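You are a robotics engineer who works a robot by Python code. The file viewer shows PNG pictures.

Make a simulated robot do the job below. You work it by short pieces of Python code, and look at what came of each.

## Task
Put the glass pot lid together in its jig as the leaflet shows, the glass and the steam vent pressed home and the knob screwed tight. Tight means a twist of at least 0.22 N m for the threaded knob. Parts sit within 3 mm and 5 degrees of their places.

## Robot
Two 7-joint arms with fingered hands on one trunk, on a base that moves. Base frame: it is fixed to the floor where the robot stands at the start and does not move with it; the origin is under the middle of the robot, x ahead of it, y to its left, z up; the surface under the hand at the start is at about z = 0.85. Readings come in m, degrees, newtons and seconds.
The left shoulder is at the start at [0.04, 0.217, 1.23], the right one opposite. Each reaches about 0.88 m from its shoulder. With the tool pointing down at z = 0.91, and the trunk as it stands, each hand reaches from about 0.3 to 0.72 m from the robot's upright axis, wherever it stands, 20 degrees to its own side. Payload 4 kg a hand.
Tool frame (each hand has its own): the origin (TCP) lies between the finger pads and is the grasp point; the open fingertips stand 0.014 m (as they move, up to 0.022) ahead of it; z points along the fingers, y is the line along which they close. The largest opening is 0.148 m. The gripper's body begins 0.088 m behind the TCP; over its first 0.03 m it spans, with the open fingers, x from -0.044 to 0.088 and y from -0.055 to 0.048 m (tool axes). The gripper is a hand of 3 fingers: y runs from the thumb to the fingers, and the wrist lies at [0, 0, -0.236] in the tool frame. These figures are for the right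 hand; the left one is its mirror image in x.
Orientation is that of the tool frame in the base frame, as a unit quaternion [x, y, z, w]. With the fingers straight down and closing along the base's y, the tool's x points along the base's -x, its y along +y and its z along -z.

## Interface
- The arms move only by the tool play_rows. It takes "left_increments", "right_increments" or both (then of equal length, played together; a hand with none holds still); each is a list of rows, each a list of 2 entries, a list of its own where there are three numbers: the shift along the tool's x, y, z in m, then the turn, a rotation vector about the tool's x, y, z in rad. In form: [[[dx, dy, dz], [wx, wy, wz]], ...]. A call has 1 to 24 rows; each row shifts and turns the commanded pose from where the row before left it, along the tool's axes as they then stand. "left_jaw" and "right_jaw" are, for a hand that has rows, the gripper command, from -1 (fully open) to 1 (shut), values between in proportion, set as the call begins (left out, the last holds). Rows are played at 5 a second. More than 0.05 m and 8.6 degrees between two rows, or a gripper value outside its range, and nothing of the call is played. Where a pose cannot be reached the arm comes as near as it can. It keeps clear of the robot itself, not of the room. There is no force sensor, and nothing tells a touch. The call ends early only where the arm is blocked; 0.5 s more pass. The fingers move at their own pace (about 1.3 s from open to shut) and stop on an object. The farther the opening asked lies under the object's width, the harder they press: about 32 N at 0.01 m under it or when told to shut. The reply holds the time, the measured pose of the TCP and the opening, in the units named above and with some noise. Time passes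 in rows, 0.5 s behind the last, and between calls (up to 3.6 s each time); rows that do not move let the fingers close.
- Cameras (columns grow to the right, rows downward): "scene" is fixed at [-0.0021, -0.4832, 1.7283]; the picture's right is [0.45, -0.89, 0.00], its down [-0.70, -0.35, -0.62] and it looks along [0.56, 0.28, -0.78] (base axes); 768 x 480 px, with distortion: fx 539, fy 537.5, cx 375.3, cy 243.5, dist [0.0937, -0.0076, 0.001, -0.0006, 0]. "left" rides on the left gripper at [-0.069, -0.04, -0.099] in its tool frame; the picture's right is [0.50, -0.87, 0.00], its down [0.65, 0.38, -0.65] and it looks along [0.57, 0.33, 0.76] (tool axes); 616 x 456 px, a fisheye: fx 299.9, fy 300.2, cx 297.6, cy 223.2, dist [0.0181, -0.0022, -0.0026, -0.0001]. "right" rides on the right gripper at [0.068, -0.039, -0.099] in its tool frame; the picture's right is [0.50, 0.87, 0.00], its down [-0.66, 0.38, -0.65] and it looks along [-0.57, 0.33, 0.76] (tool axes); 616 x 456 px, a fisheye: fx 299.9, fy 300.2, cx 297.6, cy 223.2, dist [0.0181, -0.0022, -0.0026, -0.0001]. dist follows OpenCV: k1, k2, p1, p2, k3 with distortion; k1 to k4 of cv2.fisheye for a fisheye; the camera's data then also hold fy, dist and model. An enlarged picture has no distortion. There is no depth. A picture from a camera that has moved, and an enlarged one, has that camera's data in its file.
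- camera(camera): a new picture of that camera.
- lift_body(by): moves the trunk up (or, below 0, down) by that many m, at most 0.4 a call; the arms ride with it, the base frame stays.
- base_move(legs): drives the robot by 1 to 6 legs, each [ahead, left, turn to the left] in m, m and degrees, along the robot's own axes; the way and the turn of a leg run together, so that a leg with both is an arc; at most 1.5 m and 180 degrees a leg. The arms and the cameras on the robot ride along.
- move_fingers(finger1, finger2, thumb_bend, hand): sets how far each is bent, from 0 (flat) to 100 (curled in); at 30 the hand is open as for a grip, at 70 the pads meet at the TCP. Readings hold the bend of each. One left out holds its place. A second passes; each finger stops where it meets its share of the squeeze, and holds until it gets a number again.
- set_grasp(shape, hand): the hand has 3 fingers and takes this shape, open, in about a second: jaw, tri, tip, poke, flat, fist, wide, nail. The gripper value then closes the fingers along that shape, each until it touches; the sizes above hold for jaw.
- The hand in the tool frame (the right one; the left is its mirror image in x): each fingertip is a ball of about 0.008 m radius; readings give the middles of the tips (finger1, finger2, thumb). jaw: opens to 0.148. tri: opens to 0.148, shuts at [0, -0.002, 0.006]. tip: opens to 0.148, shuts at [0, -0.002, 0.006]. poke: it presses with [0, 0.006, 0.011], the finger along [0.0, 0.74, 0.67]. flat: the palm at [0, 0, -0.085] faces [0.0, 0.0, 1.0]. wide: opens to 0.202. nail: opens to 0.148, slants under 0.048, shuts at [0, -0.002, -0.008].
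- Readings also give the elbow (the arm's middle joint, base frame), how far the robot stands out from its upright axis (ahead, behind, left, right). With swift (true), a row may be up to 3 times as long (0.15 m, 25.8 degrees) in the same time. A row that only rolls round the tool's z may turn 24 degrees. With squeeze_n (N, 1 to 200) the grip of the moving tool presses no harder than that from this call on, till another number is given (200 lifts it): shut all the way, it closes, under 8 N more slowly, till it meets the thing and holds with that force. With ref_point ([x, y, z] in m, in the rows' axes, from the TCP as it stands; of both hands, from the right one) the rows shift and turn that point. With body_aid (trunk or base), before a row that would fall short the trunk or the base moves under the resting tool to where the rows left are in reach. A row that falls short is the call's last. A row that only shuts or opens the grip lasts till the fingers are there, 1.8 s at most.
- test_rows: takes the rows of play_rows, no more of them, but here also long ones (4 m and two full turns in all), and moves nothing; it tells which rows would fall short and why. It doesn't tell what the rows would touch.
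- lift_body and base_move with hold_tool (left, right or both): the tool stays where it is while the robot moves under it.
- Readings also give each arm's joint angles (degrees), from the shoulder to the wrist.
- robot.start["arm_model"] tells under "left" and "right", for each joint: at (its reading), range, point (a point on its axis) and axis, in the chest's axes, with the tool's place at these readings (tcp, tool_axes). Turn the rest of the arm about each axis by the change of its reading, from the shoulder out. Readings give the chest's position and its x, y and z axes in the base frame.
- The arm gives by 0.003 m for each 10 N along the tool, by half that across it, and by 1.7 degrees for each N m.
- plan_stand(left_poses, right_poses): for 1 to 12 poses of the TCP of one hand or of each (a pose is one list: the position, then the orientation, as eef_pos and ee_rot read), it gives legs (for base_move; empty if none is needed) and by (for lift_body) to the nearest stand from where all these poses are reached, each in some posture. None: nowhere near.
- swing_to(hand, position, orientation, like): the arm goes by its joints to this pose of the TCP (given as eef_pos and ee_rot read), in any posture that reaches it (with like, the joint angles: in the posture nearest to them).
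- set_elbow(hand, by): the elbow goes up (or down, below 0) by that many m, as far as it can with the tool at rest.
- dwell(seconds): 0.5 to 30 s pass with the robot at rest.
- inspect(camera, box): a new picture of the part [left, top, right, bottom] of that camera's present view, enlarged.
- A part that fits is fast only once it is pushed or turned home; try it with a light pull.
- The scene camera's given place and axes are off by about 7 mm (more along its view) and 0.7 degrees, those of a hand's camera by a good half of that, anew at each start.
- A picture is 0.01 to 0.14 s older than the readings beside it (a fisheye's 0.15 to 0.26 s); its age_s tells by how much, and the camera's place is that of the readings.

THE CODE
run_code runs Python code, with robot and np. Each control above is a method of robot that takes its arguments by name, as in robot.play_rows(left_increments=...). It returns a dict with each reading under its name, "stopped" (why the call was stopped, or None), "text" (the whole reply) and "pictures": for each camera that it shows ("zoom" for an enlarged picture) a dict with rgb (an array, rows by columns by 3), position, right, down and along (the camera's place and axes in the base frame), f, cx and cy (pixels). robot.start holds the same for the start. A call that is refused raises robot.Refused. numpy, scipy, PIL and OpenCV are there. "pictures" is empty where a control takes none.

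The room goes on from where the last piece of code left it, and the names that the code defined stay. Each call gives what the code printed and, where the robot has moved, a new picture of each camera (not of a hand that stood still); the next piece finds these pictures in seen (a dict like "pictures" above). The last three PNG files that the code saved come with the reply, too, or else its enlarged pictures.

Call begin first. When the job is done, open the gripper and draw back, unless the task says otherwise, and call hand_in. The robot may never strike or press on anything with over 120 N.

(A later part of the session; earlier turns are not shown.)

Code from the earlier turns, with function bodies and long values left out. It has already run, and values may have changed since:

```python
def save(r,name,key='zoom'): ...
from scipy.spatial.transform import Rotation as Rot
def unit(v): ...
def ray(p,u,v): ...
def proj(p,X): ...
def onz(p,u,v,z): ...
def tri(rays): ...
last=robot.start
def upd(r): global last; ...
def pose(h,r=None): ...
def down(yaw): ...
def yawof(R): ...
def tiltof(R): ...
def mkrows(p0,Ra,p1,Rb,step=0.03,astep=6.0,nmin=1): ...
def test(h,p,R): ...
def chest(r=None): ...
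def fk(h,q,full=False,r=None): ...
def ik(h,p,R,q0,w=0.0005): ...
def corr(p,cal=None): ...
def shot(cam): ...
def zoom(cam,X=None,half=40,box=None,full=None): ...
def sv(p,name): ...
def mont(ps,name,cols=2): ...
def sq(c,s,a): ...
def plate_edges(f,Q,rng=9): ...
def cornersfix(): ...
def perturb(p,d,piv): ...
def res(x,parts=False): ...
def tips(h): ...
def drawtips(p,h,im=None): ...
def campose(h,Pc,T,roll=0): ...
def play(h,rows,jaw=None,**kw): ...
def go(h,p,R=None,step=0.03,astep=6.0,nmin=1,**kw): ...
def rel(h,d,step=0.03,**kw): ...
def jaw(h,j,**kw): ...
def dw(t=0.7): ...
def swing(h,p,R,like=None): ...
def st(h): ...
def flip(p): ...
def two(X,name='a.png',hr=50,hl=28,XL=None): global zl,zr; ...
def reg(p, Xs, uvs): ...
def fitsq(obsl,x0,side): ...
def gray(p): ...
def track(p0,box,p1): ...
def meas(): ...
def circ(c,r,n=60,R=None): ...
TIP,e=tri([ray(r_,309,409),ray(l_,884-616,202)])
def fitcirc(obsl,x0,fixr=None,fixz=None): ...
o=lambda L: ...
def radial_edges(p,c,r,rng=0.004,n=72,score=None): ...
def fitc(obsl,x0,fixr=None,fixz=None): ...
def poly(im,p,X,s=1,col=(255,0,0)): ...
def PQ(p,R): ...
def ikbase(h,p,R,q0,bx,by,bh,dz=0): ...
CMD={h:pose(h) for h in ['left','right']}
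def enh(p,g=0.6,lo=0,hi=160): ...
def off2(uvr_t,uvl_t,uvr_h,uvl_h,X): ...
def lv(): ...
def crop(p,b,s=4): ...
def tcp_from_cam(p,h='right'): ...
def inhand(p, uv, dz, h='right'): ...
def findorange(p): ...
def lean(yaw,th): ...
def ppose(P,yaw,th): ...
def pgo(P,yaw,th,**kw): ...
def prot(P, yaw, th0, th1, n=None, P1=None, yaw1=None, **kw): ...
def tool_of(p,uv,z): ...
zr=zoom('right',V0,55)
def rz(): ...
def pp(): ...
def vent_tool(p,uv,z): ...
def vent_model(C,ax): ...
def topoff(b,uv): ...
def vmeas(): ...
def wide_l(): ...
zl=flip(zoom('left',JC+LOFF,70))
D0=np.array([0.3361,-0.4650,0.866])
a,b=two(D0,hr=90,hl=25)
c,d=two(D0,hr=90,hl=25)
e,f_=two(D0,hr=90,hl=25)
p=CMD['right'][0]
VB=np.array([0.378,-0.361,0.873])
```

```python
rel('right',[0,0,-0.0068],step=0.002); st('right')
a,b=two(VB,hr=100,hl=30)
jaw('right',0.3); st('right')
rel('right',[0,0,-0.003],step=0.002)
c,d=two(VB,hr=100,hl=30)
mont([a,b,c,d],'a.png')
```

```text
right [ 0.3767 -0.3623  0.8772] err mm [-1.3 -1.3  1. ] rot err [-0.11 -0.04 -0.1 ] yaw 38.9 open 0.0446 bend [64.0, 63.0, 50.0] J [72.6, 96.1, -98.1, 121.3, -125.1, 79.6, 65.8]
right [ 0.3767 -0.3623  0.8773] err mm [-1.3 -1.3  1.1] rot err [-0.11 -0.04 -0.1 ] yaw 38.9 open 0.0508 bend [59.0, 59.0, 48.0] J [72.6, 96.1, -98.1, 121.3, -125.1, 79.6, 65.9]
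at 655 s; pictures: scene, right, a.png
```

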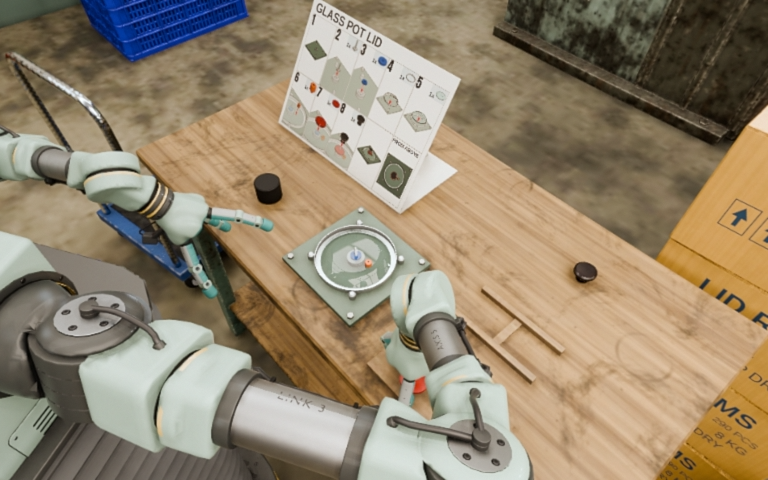

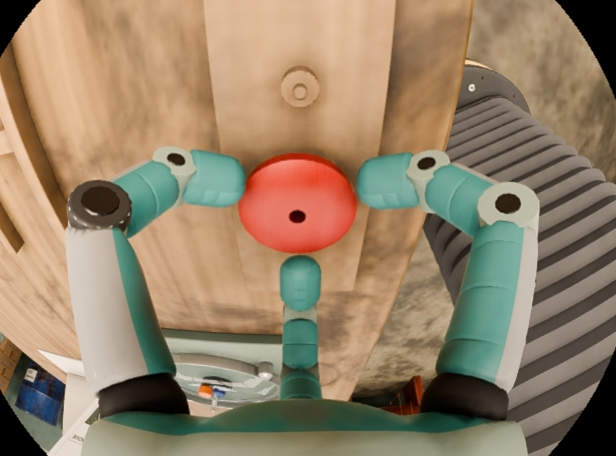

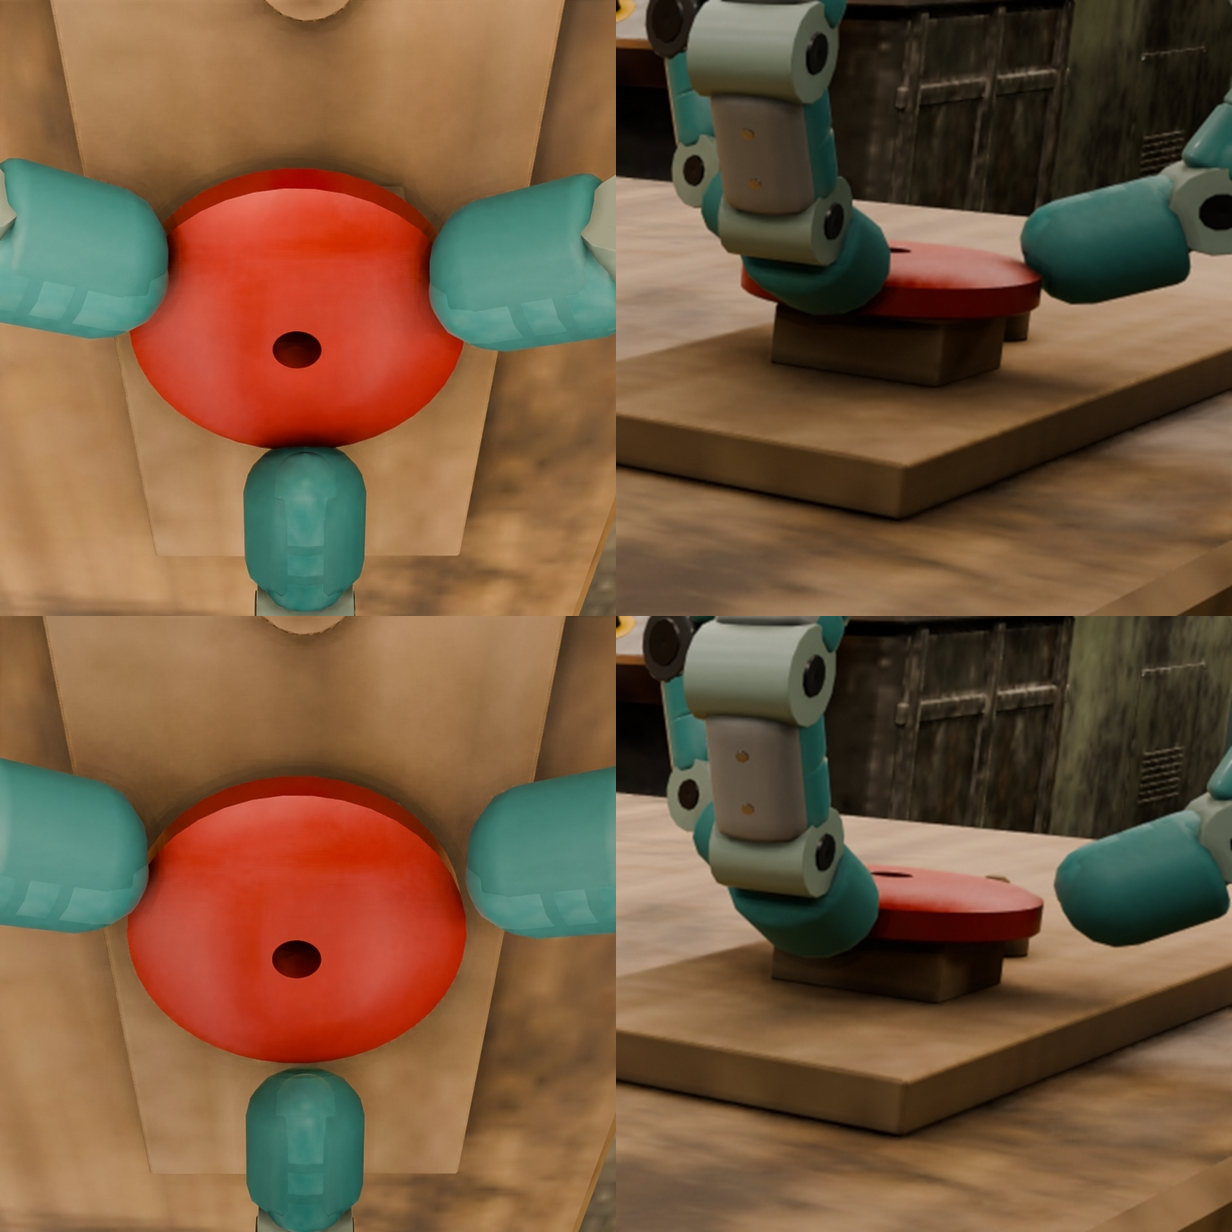

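```python
rel('right',[0.0006,-0.0002,-0.0022],step=0.002)
jaw('right',1,squeeze_n=5); dw(0.5); st('right')
a,b=two(VB,hr=100,hl=30)
rel('right',[0,0,0.008],step=0.003); dw(0.5); st('right')
c,d=two(VB,hr=100,hl=30)
mont([a,b,c,d],'a.png')
```

```text
right [ 0.3768 -0.3616  0.8715] err mm [-1.8 -0.4  0.5] rot err [-0.11 -0.04 -0.1 ] yaw 38.9 open 0.0476 bend [62.0, 62.0, 50.0] J [72.1, 95.7, -98.6, 120.8, -125.1, 78.5, 66.3]
right [ 0.3787 -0.362   0.8791] err mm [ 0.1 -0.8  0.1] rot err [-0.11 -0.04 -0.1 ] yaw 38.9 open 0.0477 bend [62.0, 62.0, 50.0] J [72.5, 96.2, -97.4, 121.2, -124.9, 80.3, 65.2]
at 659 s; pictures: scene, right, a.png
```

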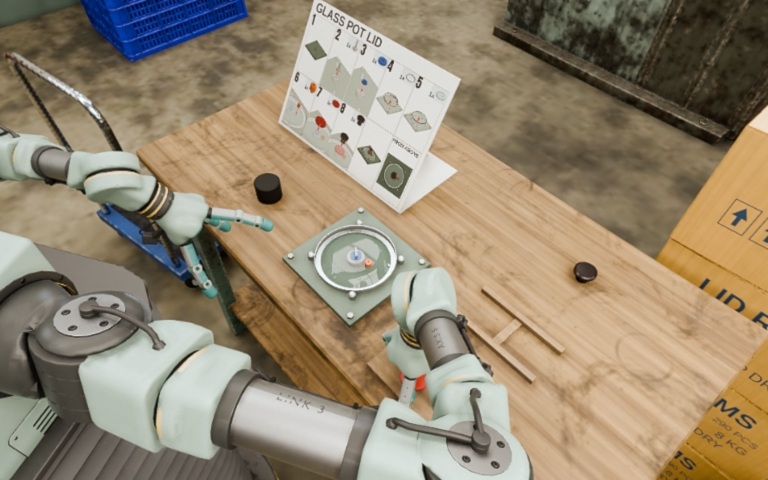

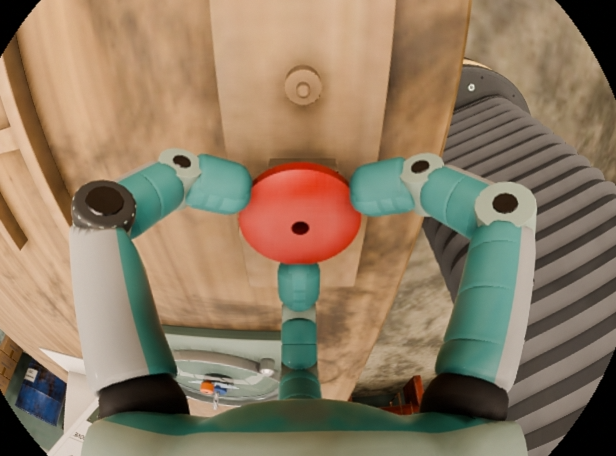

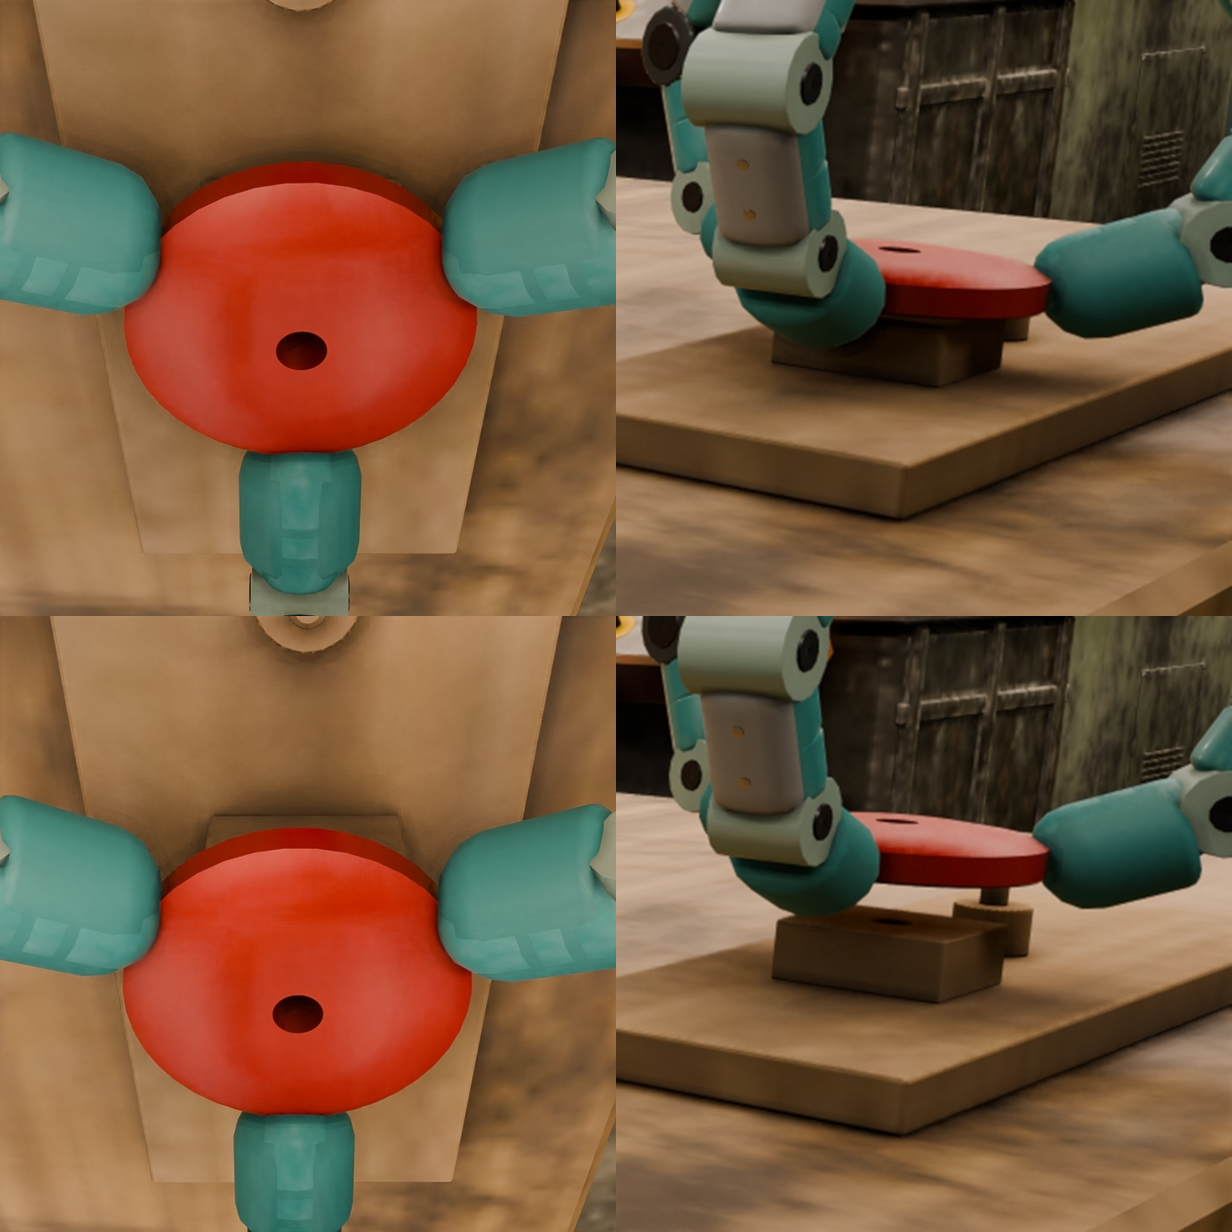

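```python
rel('right',[0,0,0.036],step=0.01)
d69=np.array([np.cos(np.radians(69)),np.sin(np.radians(69)),0])
P1=np.array([TIP[0],TIP[1],0.915])+0.033*d69
print(test('right',P1,down(39)))
go('right',[0.50,-0.22,0.917],39,step=0.015)
go('right',P1,39,step=0.012); dw(0.5); st('right')
print(tips('left'))
two(TIP+np.array([0,0,0.0]),hr=100,hl=36)
```

```text
every row is in reach
right fingertips at the last pose, as now bent (base frame): [[0.542, -0.127, 0.922], [0.583, -0.092, 0.923], [0.591, -0.144, 0.922]]
right [ 0.5701 -0.1218  0.9171] err mm [-0.  -1.   2.1] rot err [-0.11 -0.04 -0.1 ] yaw 38.9 open 0.0469 bend [62.0, 62.0, 50.0] J [81.8, 50.1, -91.5, 98.7, -127.4, 99.8, 79.2]
[[ 0.3516  0.026   0.896 ]
 [ 0.4765 -0.0187  0.9736]
 [ 0.4876  0.1     0.8954]]
at 667 s; pictures: scene, right, a.png
```

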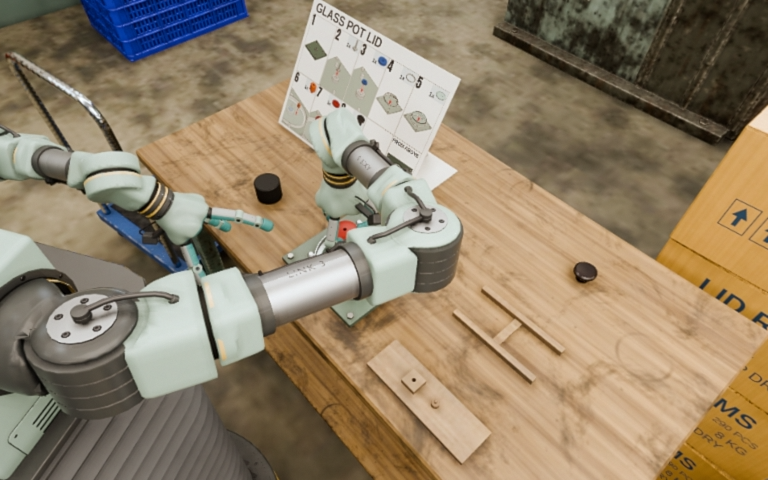

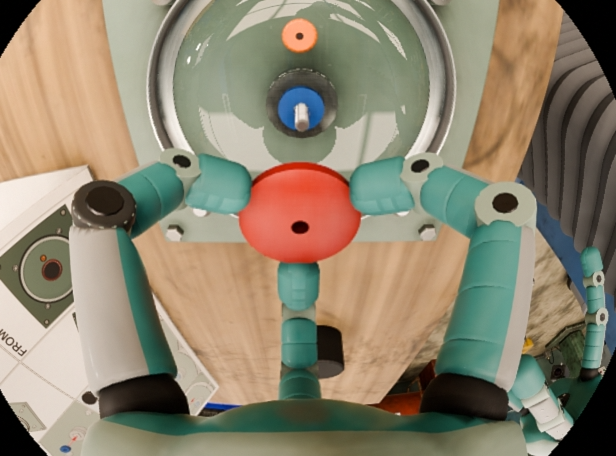

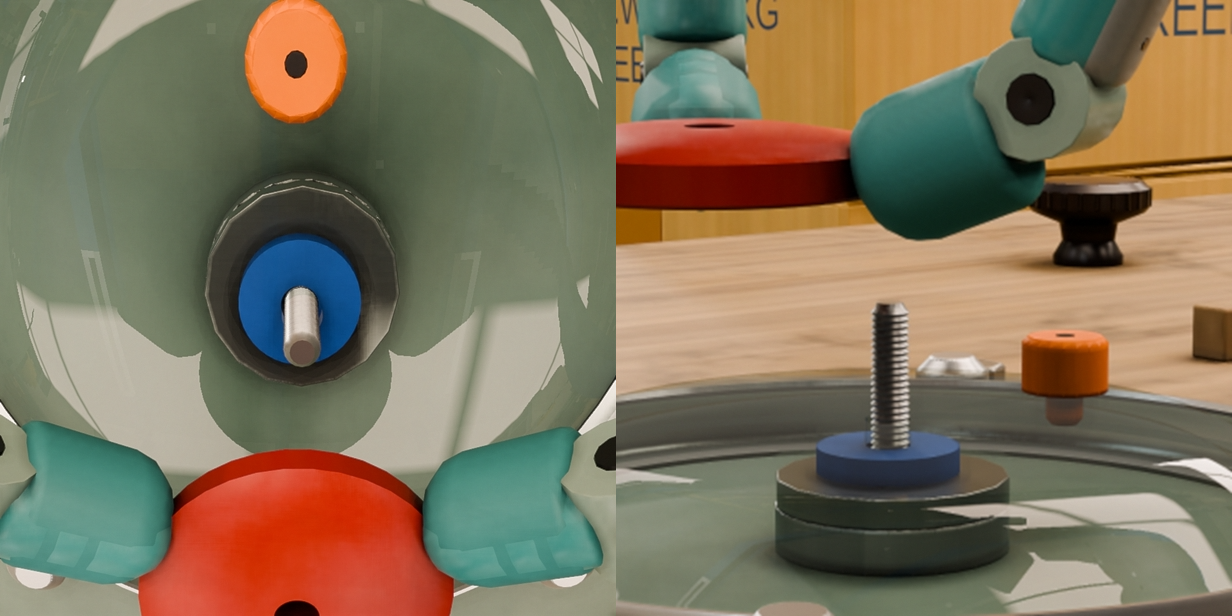

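```python
r_=reg(zr,[TIP],[(301.5,350)]); VHn=onz(r_,296,64,0.892); print(VHn, proj(zr,TIP))
go('right',[TIP[0],TIP[1]+0.0005,0.906],39,step=0.006) if False else None
go('right',[TIP[0],TIP[1],0.915],39,step=0.008); rel('right',[0,0,-0.010],step=0.003); dw(0.5); st('right')
two(TIP+np.array([0,0,0.0])-0.012*d69,hr=95,hl=36,XL=TIP)
```

```text
[ 0.5459 -0.1864  0.892 ] [303.2114 352.8167]
right [ 0.5573 -0.1521  0.9055] err mm [-1.  -0.5  0.5] rot err [-0.11 -0.04 -0.1 ] yaw 38.9 open 0.0474 bend [62.0, 62.0, 50.0] J [80.1, 54.7, -91.6, 101.1, -127.7, 98.0, 78.0]
at 670 s; pictures: scene, right, a.png
```

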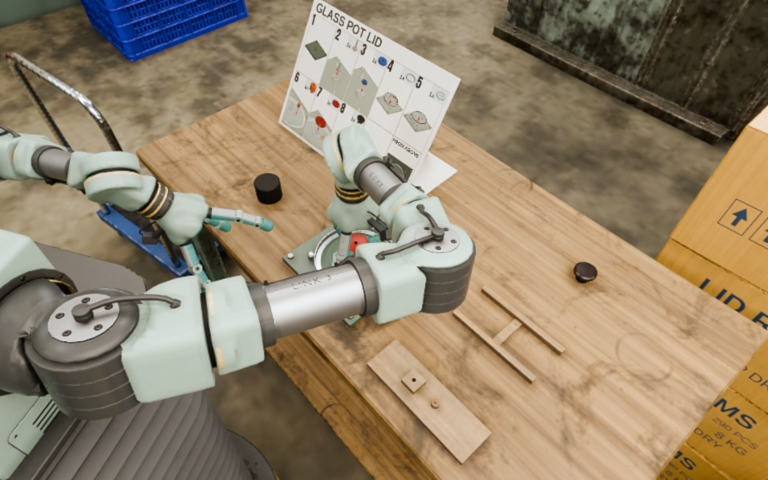

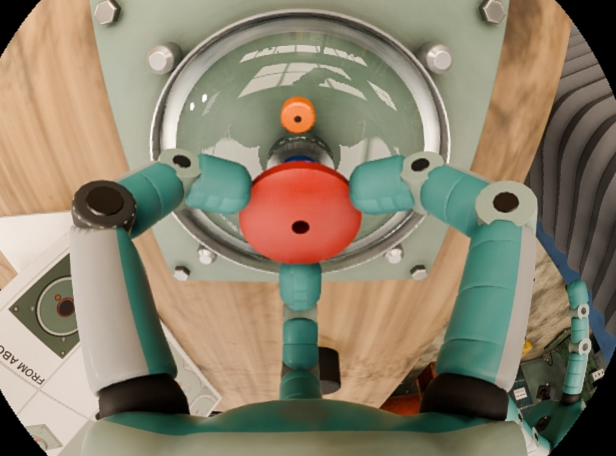

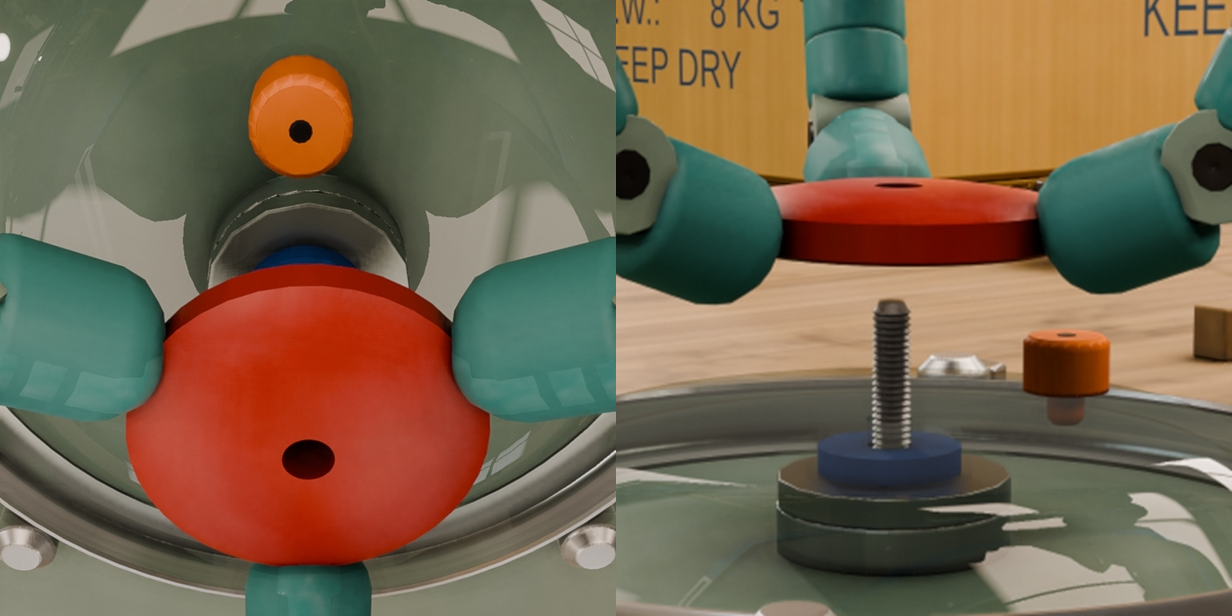

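```python
def doff(vh,dh,lt,lh):
    r_=reg(zr,[VHn],[vh]); l_=reg(zl,[TIP],[(lt[0]-616,lt[1])])
    H,e=tri([ray(r_,*dh),ray(l_,lh[0]-616,lh[1])]); print('offset mm',((H-TIP)*1000).round(2),e); return H-TIP
o=doff((300.5,131.5),(308,459.5),(892,301),(899,185))
```

```text
offset mm [-0.45 -1.32 17.69] [0.0, 0.0]
at 670 s; pictures: none, as the robot has not moved
```

```python
rel('right',[0.00045,0.0013,-0.0055],step=0.002); dw(0.5); st('right')
two(TIP+np.array([0,0,0.0])-0.012*d69,hr=95,hl=36,XL=TIP)
```

```text
right [ 0.5582 -0.1512  0.9016] err mm [-0.5 -0.9  2.1] rot err [-0.11 -0.04 -0.1 ] yaw 38.9 open 0.0474 bend [62.0, 62.0, 50.0] J [79.5, 54.4, -91.6, 100.6, -127.8, 97.4, 78.2]
at 672 s; pictures: scene, right, a.png
```

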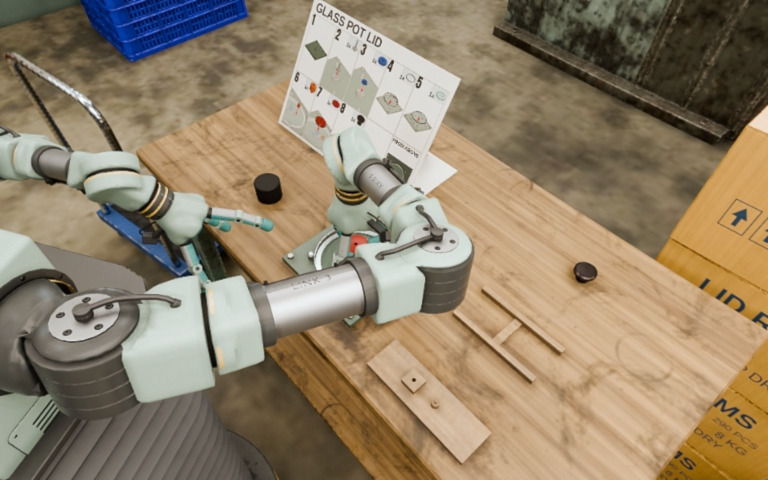

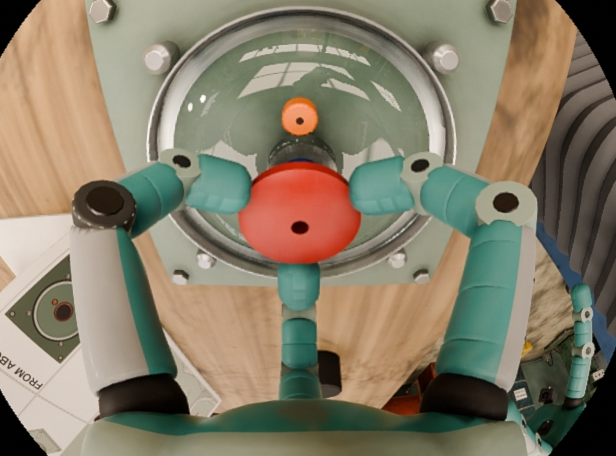

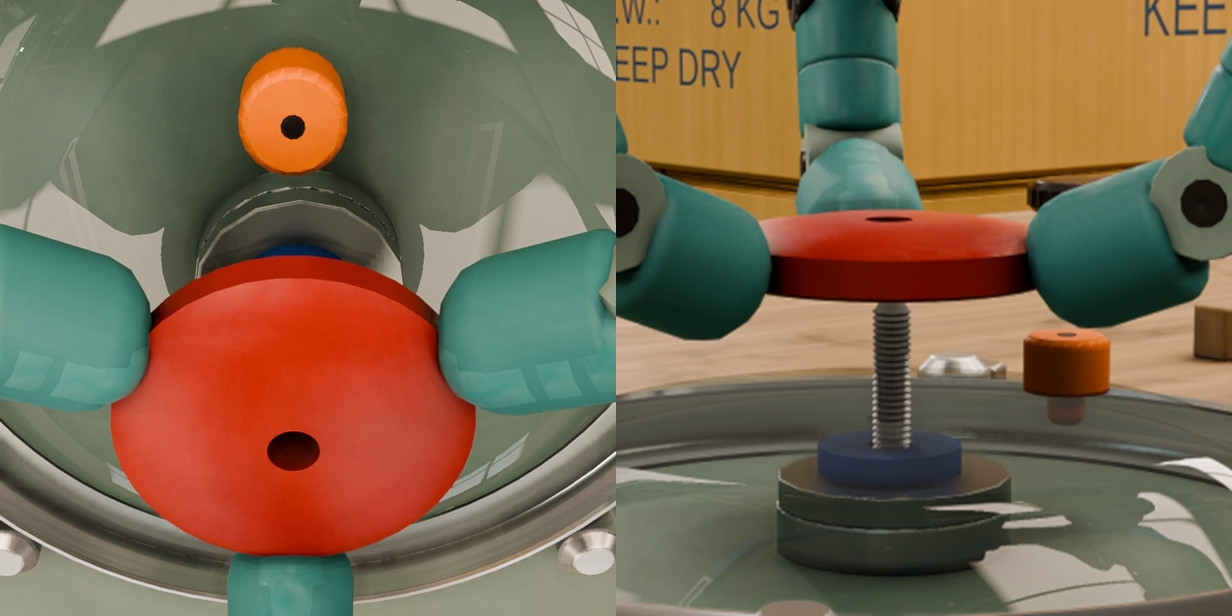

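```python
o=doff((292.5,127),(293,451),(892,301),(889,219))
if np.linalg.norm(o[:2])<0.0012:
    rel('right',[-o[0]*0.7,-o[1]*0.7,-0.007],step=0.0015); dw(0.5); st('right')
    two(TIP+np.array([0,0,0.0])-0.012*d69,hr=95,hl=36,XL=TIP)
```

```text
offset mm [ 0.78 -0.44 12.51] [0.0, 0.0]
right [ 0.5577 -0.149   0.8947] err mm [-0.5  1.   2.2] rot err [-0.11 -0.04 -0.1 ] yaw 38.9 open 0.0474 bend [62.0, 62.0, 50.0] J [78.6, 54.2, -91.5, 100.4, -128.2, 96.6, 78.6]
at 673 s; pictures: scene, right, a.png
```

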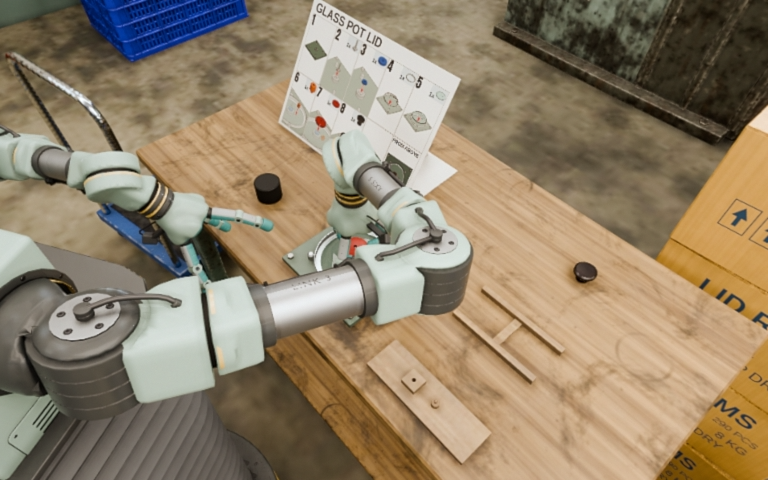

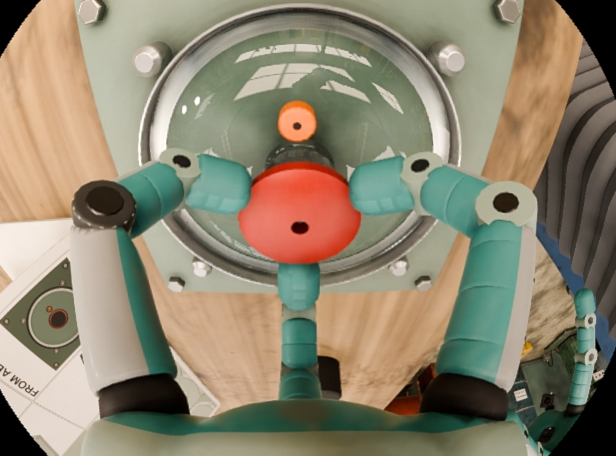

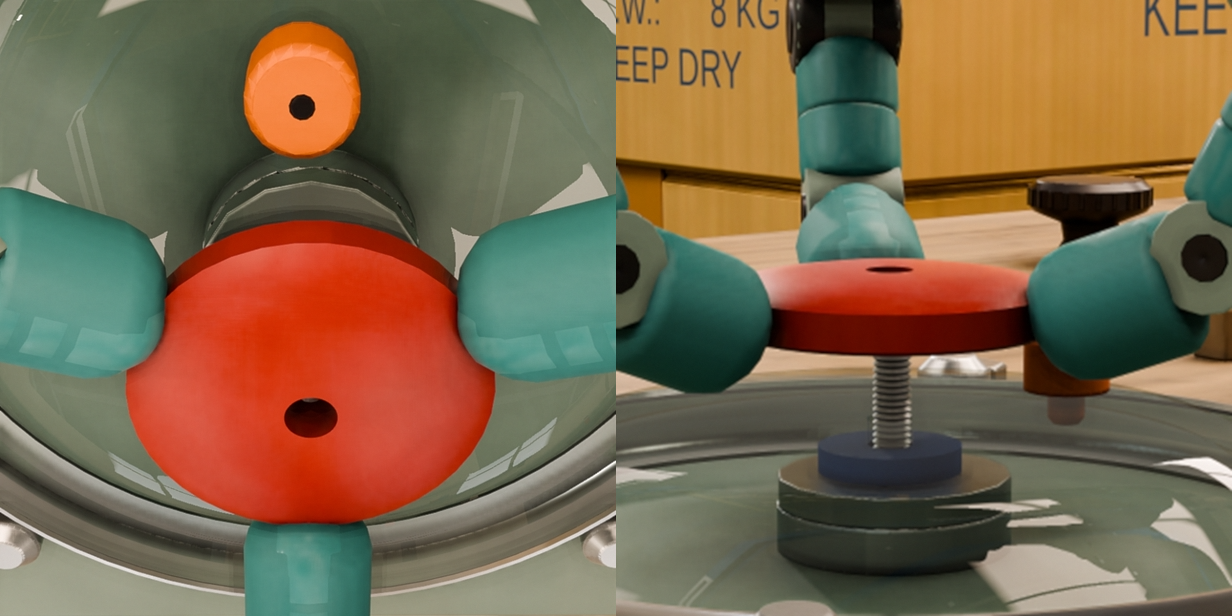

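```python
rel('right',[0,-0.0003,-0.0085],step=0.0015); dw(0.5); st('right')
two(TIP+np.array([0,0,-0.008])-0.012*d69,hr=95,hl=36,XL=TIP)
```

```text
right [ 0.5596 -0.1508  0.8849] err mm [ 1.4 -0.5  0.9] rot err [-0.11 -0.04 -0.1 ] yaw 38.9 open 0.0473 bend [62.0, 62.0, 50.0] J [77.6, 53.8, -91.5, 99.7, -128.4, 95.6, 78.8]
at 675 s; pictures: scene, right, a.png
```

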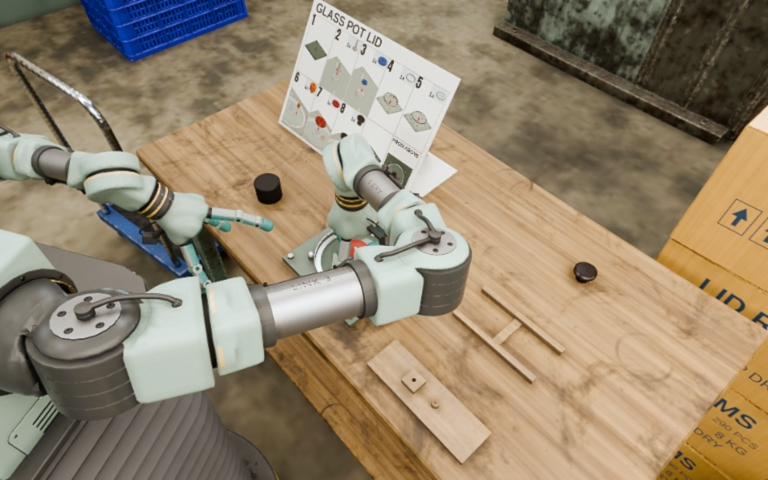

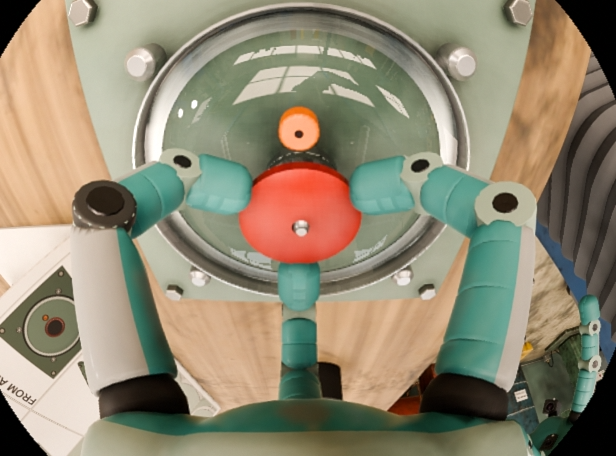

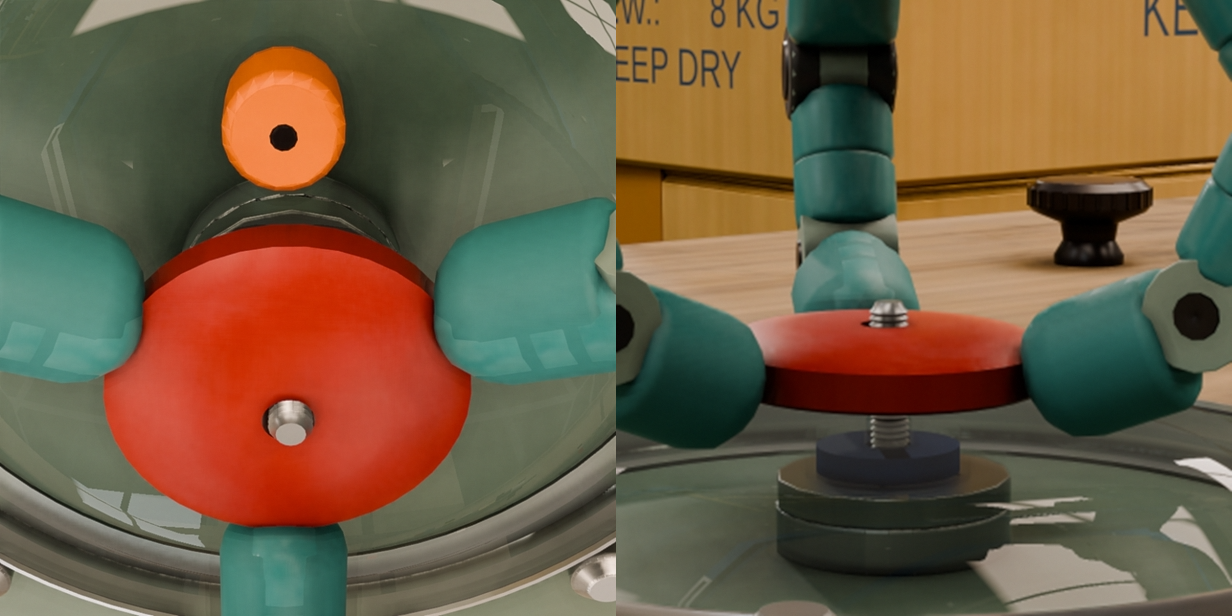

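```python
rel('right',[-0.0005,-0.0002,-0.001],step=0.001)
jaw('right',0.31); st('right')
a,b=two(TIP+np.array([0,0,-0.008])-0.012*d69,hr=95,hl=36,XL=TIP)
go('right',CMD['right'][0]+np.array([0,0,0.012]),None,step=0.003)
go('right',CMD['right'][0]+np.array([0,0,0.04]),None,step=0.01,jaw=0.1)
c,d=two(TIP+np.array([0,0,-0.008]),hr=60,hl=36,XL=TIP)
mont([a,b,c,d],'a.png')
```

```text
right [ 0.5578 -0.1508  0.8846] err mm [ 0.1 -0.3  1.6] rot err [-0.11 -0.04 -0.1 ] yaw 38.9 open 0.051 bend [59.0, 59.0, 48.0] J [77.5, 54.0, -91.5, 99.9, -128.5, 95.5, 78.9]
at 680 s; pictures: scene, right, a.png
```

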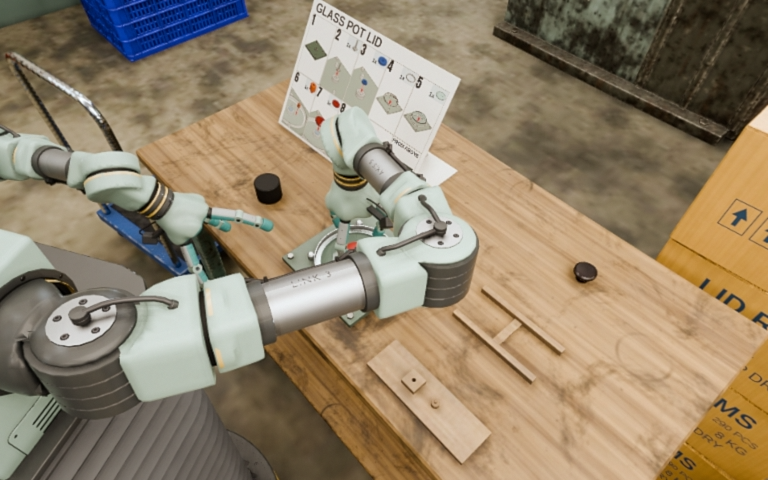

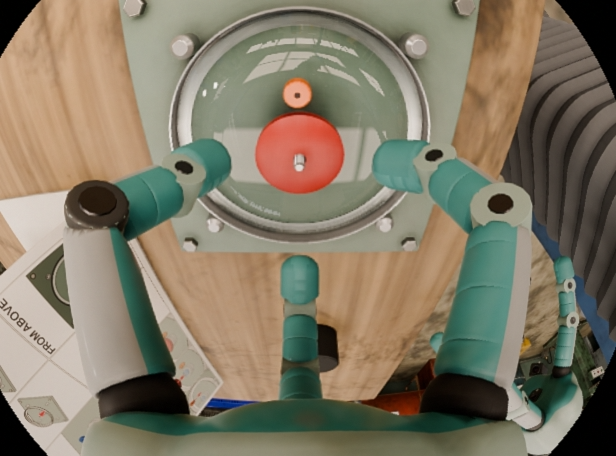

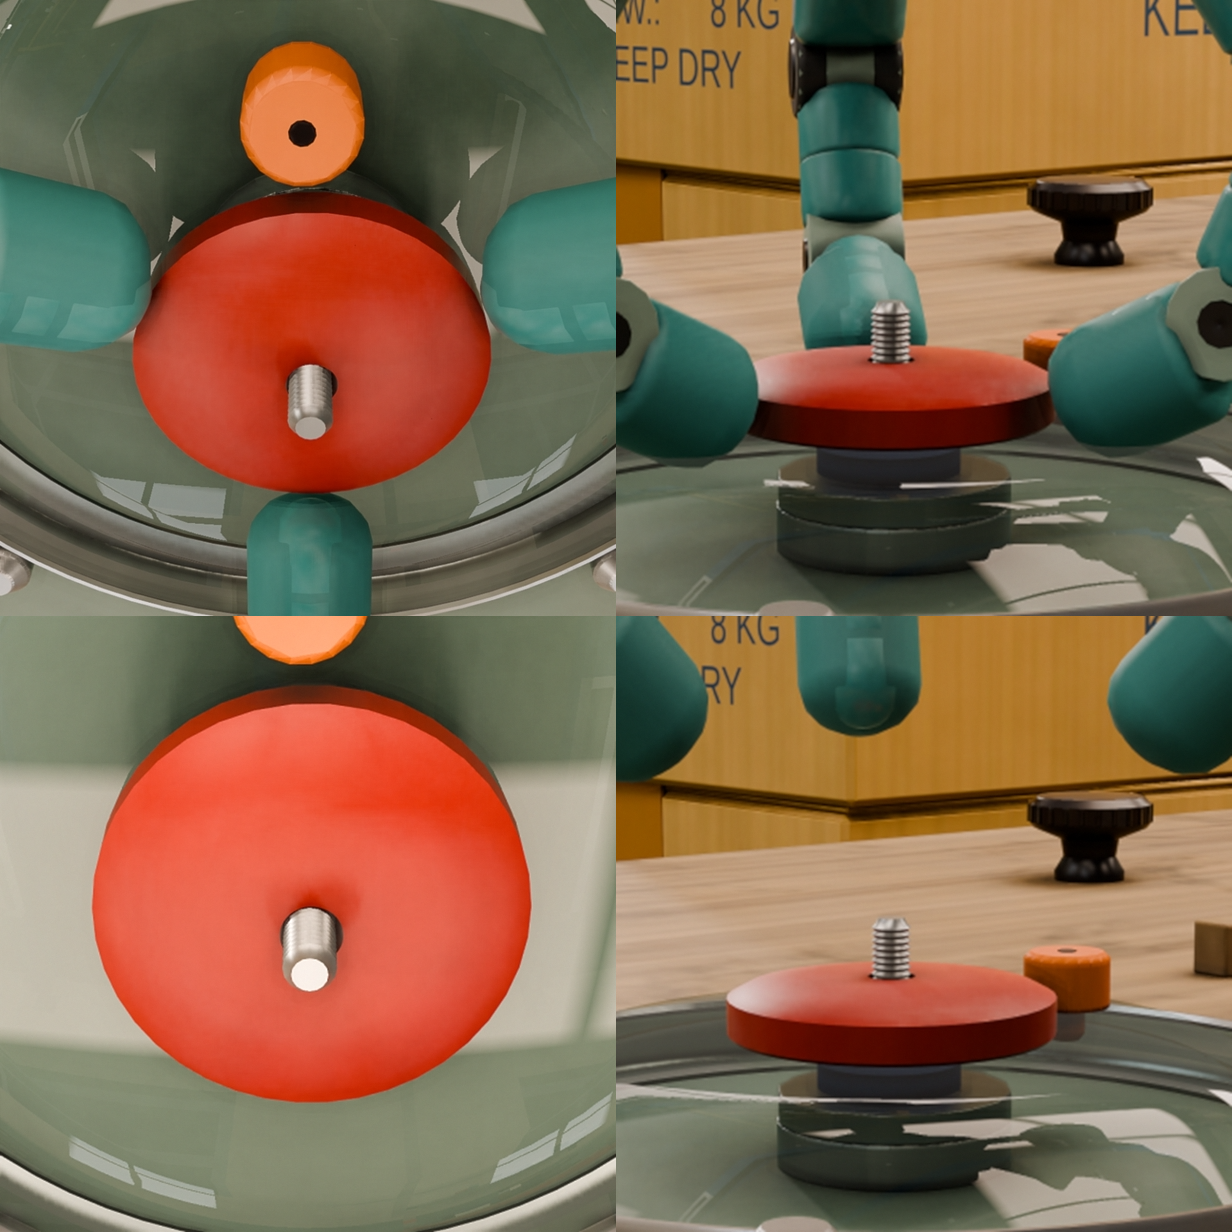

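```python
am=robot.start['arm_model']['right']; print(am)
K0=np.array([0.717,-0.553,0.88])
r=robot.plan_stand(right_poses=[list(K0)+list(down(0).as_quat())]); print(r.get('text'))
```

```text
{'at': [-14.14, 113.76, 23.34, 105.02, -101.96, 111.0, 77.09], 'range': [[-66.0, 170.0], [-23.0, 147.0], [-147.0, 147.0], [2.0, 144.0], [-164.0, 164.0], [-164.0, 164.0], [-172.0, 172.0]], 'point': [[0.0351, -0.144, 0.0012], [0.0351, -0.2142, 0.0014], [0.0457, -0.3144, 0.0444], [0.0999, -0.5434, 0.1488], [0.1921, -0.5339, 0.1634], [0.3658, -0.4599, 0.1681], [0.3663, -0.4601, 0.1131]], 'axis': [[0.0, -1.0, 0.0019], [-0.9707, 0.0005, 0.2405], [0.0969, -0.9145, 0.3928], [-0.1826, 0.3716, 0.9103], [0.9199, 0.3914, 0.0247], [0.1988, 0.8422, -0.5011], [0.0079, -0.0029, -1.0]], 'slides': [False, False, False, False, False, False, False], 'tcp': [0.3677, -0.4606, -0.0676], 'tool_axes': [[-1.0, 0.0016, -0.0079], [0.0016, 1.0, -0.0029], [0.0079, -0.0029, -1.0]]}
legs: [[0.0, -0.3, 0.0], [0.0, 0.0, 30.0]]
by: -0.1
at 680 s; pictures: scene
```

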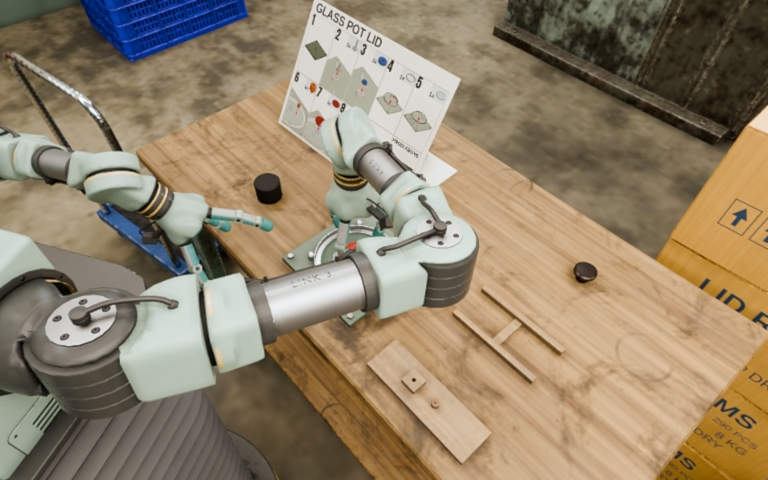

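```python
N=np.array([0.934,-0.358]); Tt=np.array([-0.358,-0.934])
qR=last['right_joint angles']; qL=last['left_joint angles']; print(qR,qL)
for n,t,bh in [(0.07,0.12,40),(0.07,0.15,35),(0.06,0.15,45)]:
    b=n*N+t*Tt; print('stand',b.round(3),bh)
    for y in [-40,0,40]:
        print('  knob',y,ikbase('right',[0.717,-0.553,0.876],y,[80,70,-90,50,-120,90,60],b[0],b[1],bh))
    print('  knob up',ikbase('right',[0.717,-0.553,0.95],0,[80,70,-90,50,-120,90,60],b[0],b[1],bh))
    for y in [-60,0,90,180]:
        print('  jig',y,ikbase('right',[0.558,-0.152,0.92],y,[70,90,-95,115,-120,85,70-y],b[0],b[1],bh))
    print('  left',ikbase('left',*CMD['left'],qL,b[0],b[1],bh))
```

```text
[83.6, 55.2, -91.0, 102.3, -126.9, 102.0, 76.6] [62.7, 18.4, -83.0, 121.3, -157.2, 80.2, 130.1]
stand [ 0.022 -0.137] 40
  knob -40 (array([ 68.5,  87.6, -96.8,  52.7, -95.2,  79.5, 109. ]), np.float64(0.0), np.float64(0.0))
  knob 0 (array([ 68.6,  87.5, -96.9,  52.7, -95.2,  79.5,  69. ]), np.float64(0.0), np.float64(0.0))
  knob 40 (array([ 68.7,  87.5, -97. ,  52.7, -95.2,  79.5,  29. ]), np.float64(0.0), np.float64(0.0))
  knob up (array([  79.6,   91.8,  -90.8,   57.5, -113.1,   96.9,   65.7]), np.float64(0.0), np.float64(0.0))
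  jig -60 (array([  35.4,   56.2,  -29. ,  114.2, -164. ,  142.2,  172. ]), np.float64(0.005), np.float64(0.0601))
  jig 0 (array([  73.2,   67.9,  -83.4,  116.9, -131.5,  102.2,  147.2]), np.float64(0.0), np.float64(0.0))
  jig 90 (array([  73.2,   67.9,  -83.4,  116.9, -131.5,  102.2,   57.2]), np.float64(0.0), np.float64(0.0))
  jig 180 (array([  73.2,   67.9,  -83.4,  116.9, -131.5,  102.2,  -32.8]), np.float64(0.0), np.float64(0.0))
  left (array([  63.4,   14.2,  -75.1,   96.6, -121. ,   74.8,   75.2]), np.float64(0.0), np.float64(0.0))
stand [ 0.012 -0.165] 35
  knob -40 (array([  68.1,   78. ,  -88. ,   50.9, -105.8,   85.7,  111.4]), np.float64(0.0), np.float64(0.0))
  knob 0 (array([  69. ,   78. ,  -89.4,   50.9, -105.2,   85.4,   71.5]), np.float64(0.0), np.float64(0.0))
  knob 40 (array([  69.9,   78. ,  -90.7,   50.9, -104.7,   85.1,   31.6]), np.float64(0.0), np.float64(0.0))
  knob up (array([  81.4,   81.6,  -89.3,   55.9, -117.2,   99.6,   68.4]), np.float64(0.0), np.float64(0.0))
  jig -60 (array([  49.3,   47.8,  -43.3,  105.2, -164. ,  140.3,  172. ]), np.float64(0.005), np.float64(0.0621))
  jig 0 (array([  75.2,   55.8,  -83.6,  108.1, -132.9,  105.3,  143.8]), np.float64(0.0), np.float64(0.0))
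  jig 90 (array([  75.2,   55.8,  -83.6,  108.1, -132.9,  105.3,   53.8]), np.float64(0.0), np.float64(0.0))
  jig 180 (array([  75.2,   55.8,  -83.6,  108.1, -132.9,  105.3,  -36.1]), np.float64(0.0), np.float64(0.0))
  left (array([  62.8,   21.1,  -72.3,   96.8, -119.1,   74.8,   72.8]), np.float64(0.0), np.float64(0.0))
stand [ 0.002 -0.162] 45
  knob -40 (array([  69.3,   90.2, -101.2,   51. ,  -90.5,   77.7,  109.1]), np.float64(0.0), np.float64(0.0))
  knob 0 (array([  69.3,   90.2, -101.2,   51. ,  -90.5,   77.7,   69.1]), np.float64(0.0), np.float64(0.0))
  knob 40 (array([  69.3,   90.2, -101.2,   51. ,  -90.5,   77.7,   29.1]), np.float64(0.0), np.float64(0.0))
  knob up (array([  79.6,   94.9,  -92.4,   56. , -111. ,   95.9,   66.3]), np.float64(0.0), np.float64(0.0))
  jig -60 (array([  31.9,   58.1,  -24.1,  111.8, -164. ,  141.5,  172. ]), np.float64(0.0047), np.float64(0.0569))
  jig 0 (array([  73.3,   71.2,  -83.7,  114.4, -129.9,  100.5,  147.3]), np.float64(0.0), np.float64(0.0))
  jig 90 (array([  73.3,   71.2,  -83.7,  114.4, -129.9,  100.5,   57.3]), np.float64(0.0), np.float64(0.0))
  jig 180 (array([  73.3,   71.2,  -83.7,  114.4, -129.9,  100.5,  -32.6]), np.float64(0.0), np.float64(0.0))
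  left (array([  63.9,    6.9,  -72.8,   84.4, -118.4,   78.8,   62.8]), np.float64(0.0), np.float64(0.0))
at 680 s; pictures: none, as the robot has not moved
```

```python
go('right',[0.55,-0.22,1.0],39)
r=upd(robot.set_grasp(shape='jaw',hand='right'))
cur=last['robot x, y, heading']; b=0.05*N+0.13*Tt
d=Rot.from_euler('z',-cur[2],degrees=True).apply([b[0]-cur[0],b[1]-cur[1],0])
legs=[[float(d[0]),float(d[1]),0.0],[0.0,0.0,float(38-cur[2])]]; print(legs)
r=upd(robot.base_move(legs=legs,hold_tool='both')); print(r['text'])
CMD={h:pose(h) for h in ['left','right']}
shot('left');
```

```text
[[-0.06330152239416616, -0.21340532154231975, 0.0], [0.0, 0.0, 28.3]]
clock: 692.0
left_eef_pos: [0.4435, 0.0354, 0.9259]
left_ee_rot: [0.913, -0.233, 0.24, 0.235]
left_opening: 0.1392
left_shape: fingers
left_bend: [18.0, 30.0, 30.0]
left_fingertips: [[-0.083, 0.0485, -0.0002], [0.0705, 0.0414, 0.0051], [-0.0004, -0.0823, 0.0063]]
left_joint angles: [69.8, 14.9, -82.7, 93.4, -112.9, 65.9, 78.4]
left_elbow: [0.127, 0.3136, 1.1097]
right_eef_pos: [0.549, -0.2224, 1.0019]
right_ee_rot: [-0.332, 0.943, 0.002, 0.0]
right_opening: 0.1469
right_shape: jaw
right_bend: [30.0, 30.0, 31.0]
right_fingertips: [[0.0709, 0.0409, 0.006], [-0.0706, 0.0407, 0.0062], [-0.0006, -0.0822, 0.0064]]
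right_joint angles: [88.2, 76.5, -85.7, 118.9, -126.1, 112.5, 94.4]
right_elbow: [0.4641, -0.493, 1.2264]
trunk travel left (down, up): [-0.4, 0.106]
robot x, y, heading: [0.0004, -0.1355, 37.7]
stands out: [0.546, 0.276, 0.342, 0.636]
chest position: [0.0034, -0.1388, 1.2278]
chest axes: [[0.7922, 0.6103, -0.0041], [-0.6102, 0.7922, 0.0018], [0.0043, 0.001, 1.0]]
at 692 s; pictures: scene, right
```

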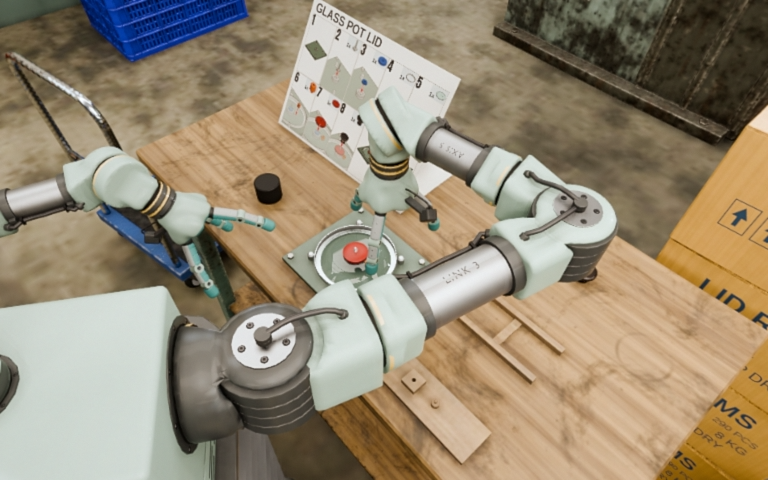

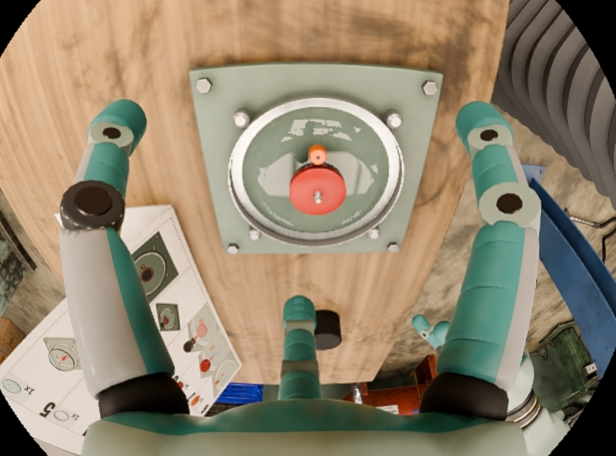

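```python
K0=np.array([0.717,-0.553,0.88])
print(test('right',[K0[0],K0[1],0.96],39))
go('right',[K0[0],K0[1],0.97],39,jaw=0.0,squeeze_n=10)
go('right',[K0[0],K0[1],0.93],39); dw(0.5); st('right')
two(K0,hr=60,hl=18); k1=zr; kl=zl
```

```text
every row is in reach
right fingertips at the last pose, as now bent (base frame): [[0.635, -0.567, 0.953], [0.746, -0.477, 0.953], [0.768, -0.618, 0.953]]
right [ 0.7168 -0.5527  0.9291] err mm [-0.2  0.3 -0.9] rot err [-0.08  0.22 -0.21] yaw 38.8 open 0.0735 bend [50.0, 50.0, 50.0] J [72.8, 83.3, -84.1, 47.5, -113.1, 96.4, 23.2]
at 697 s; pictures: scene, right, a.png
```

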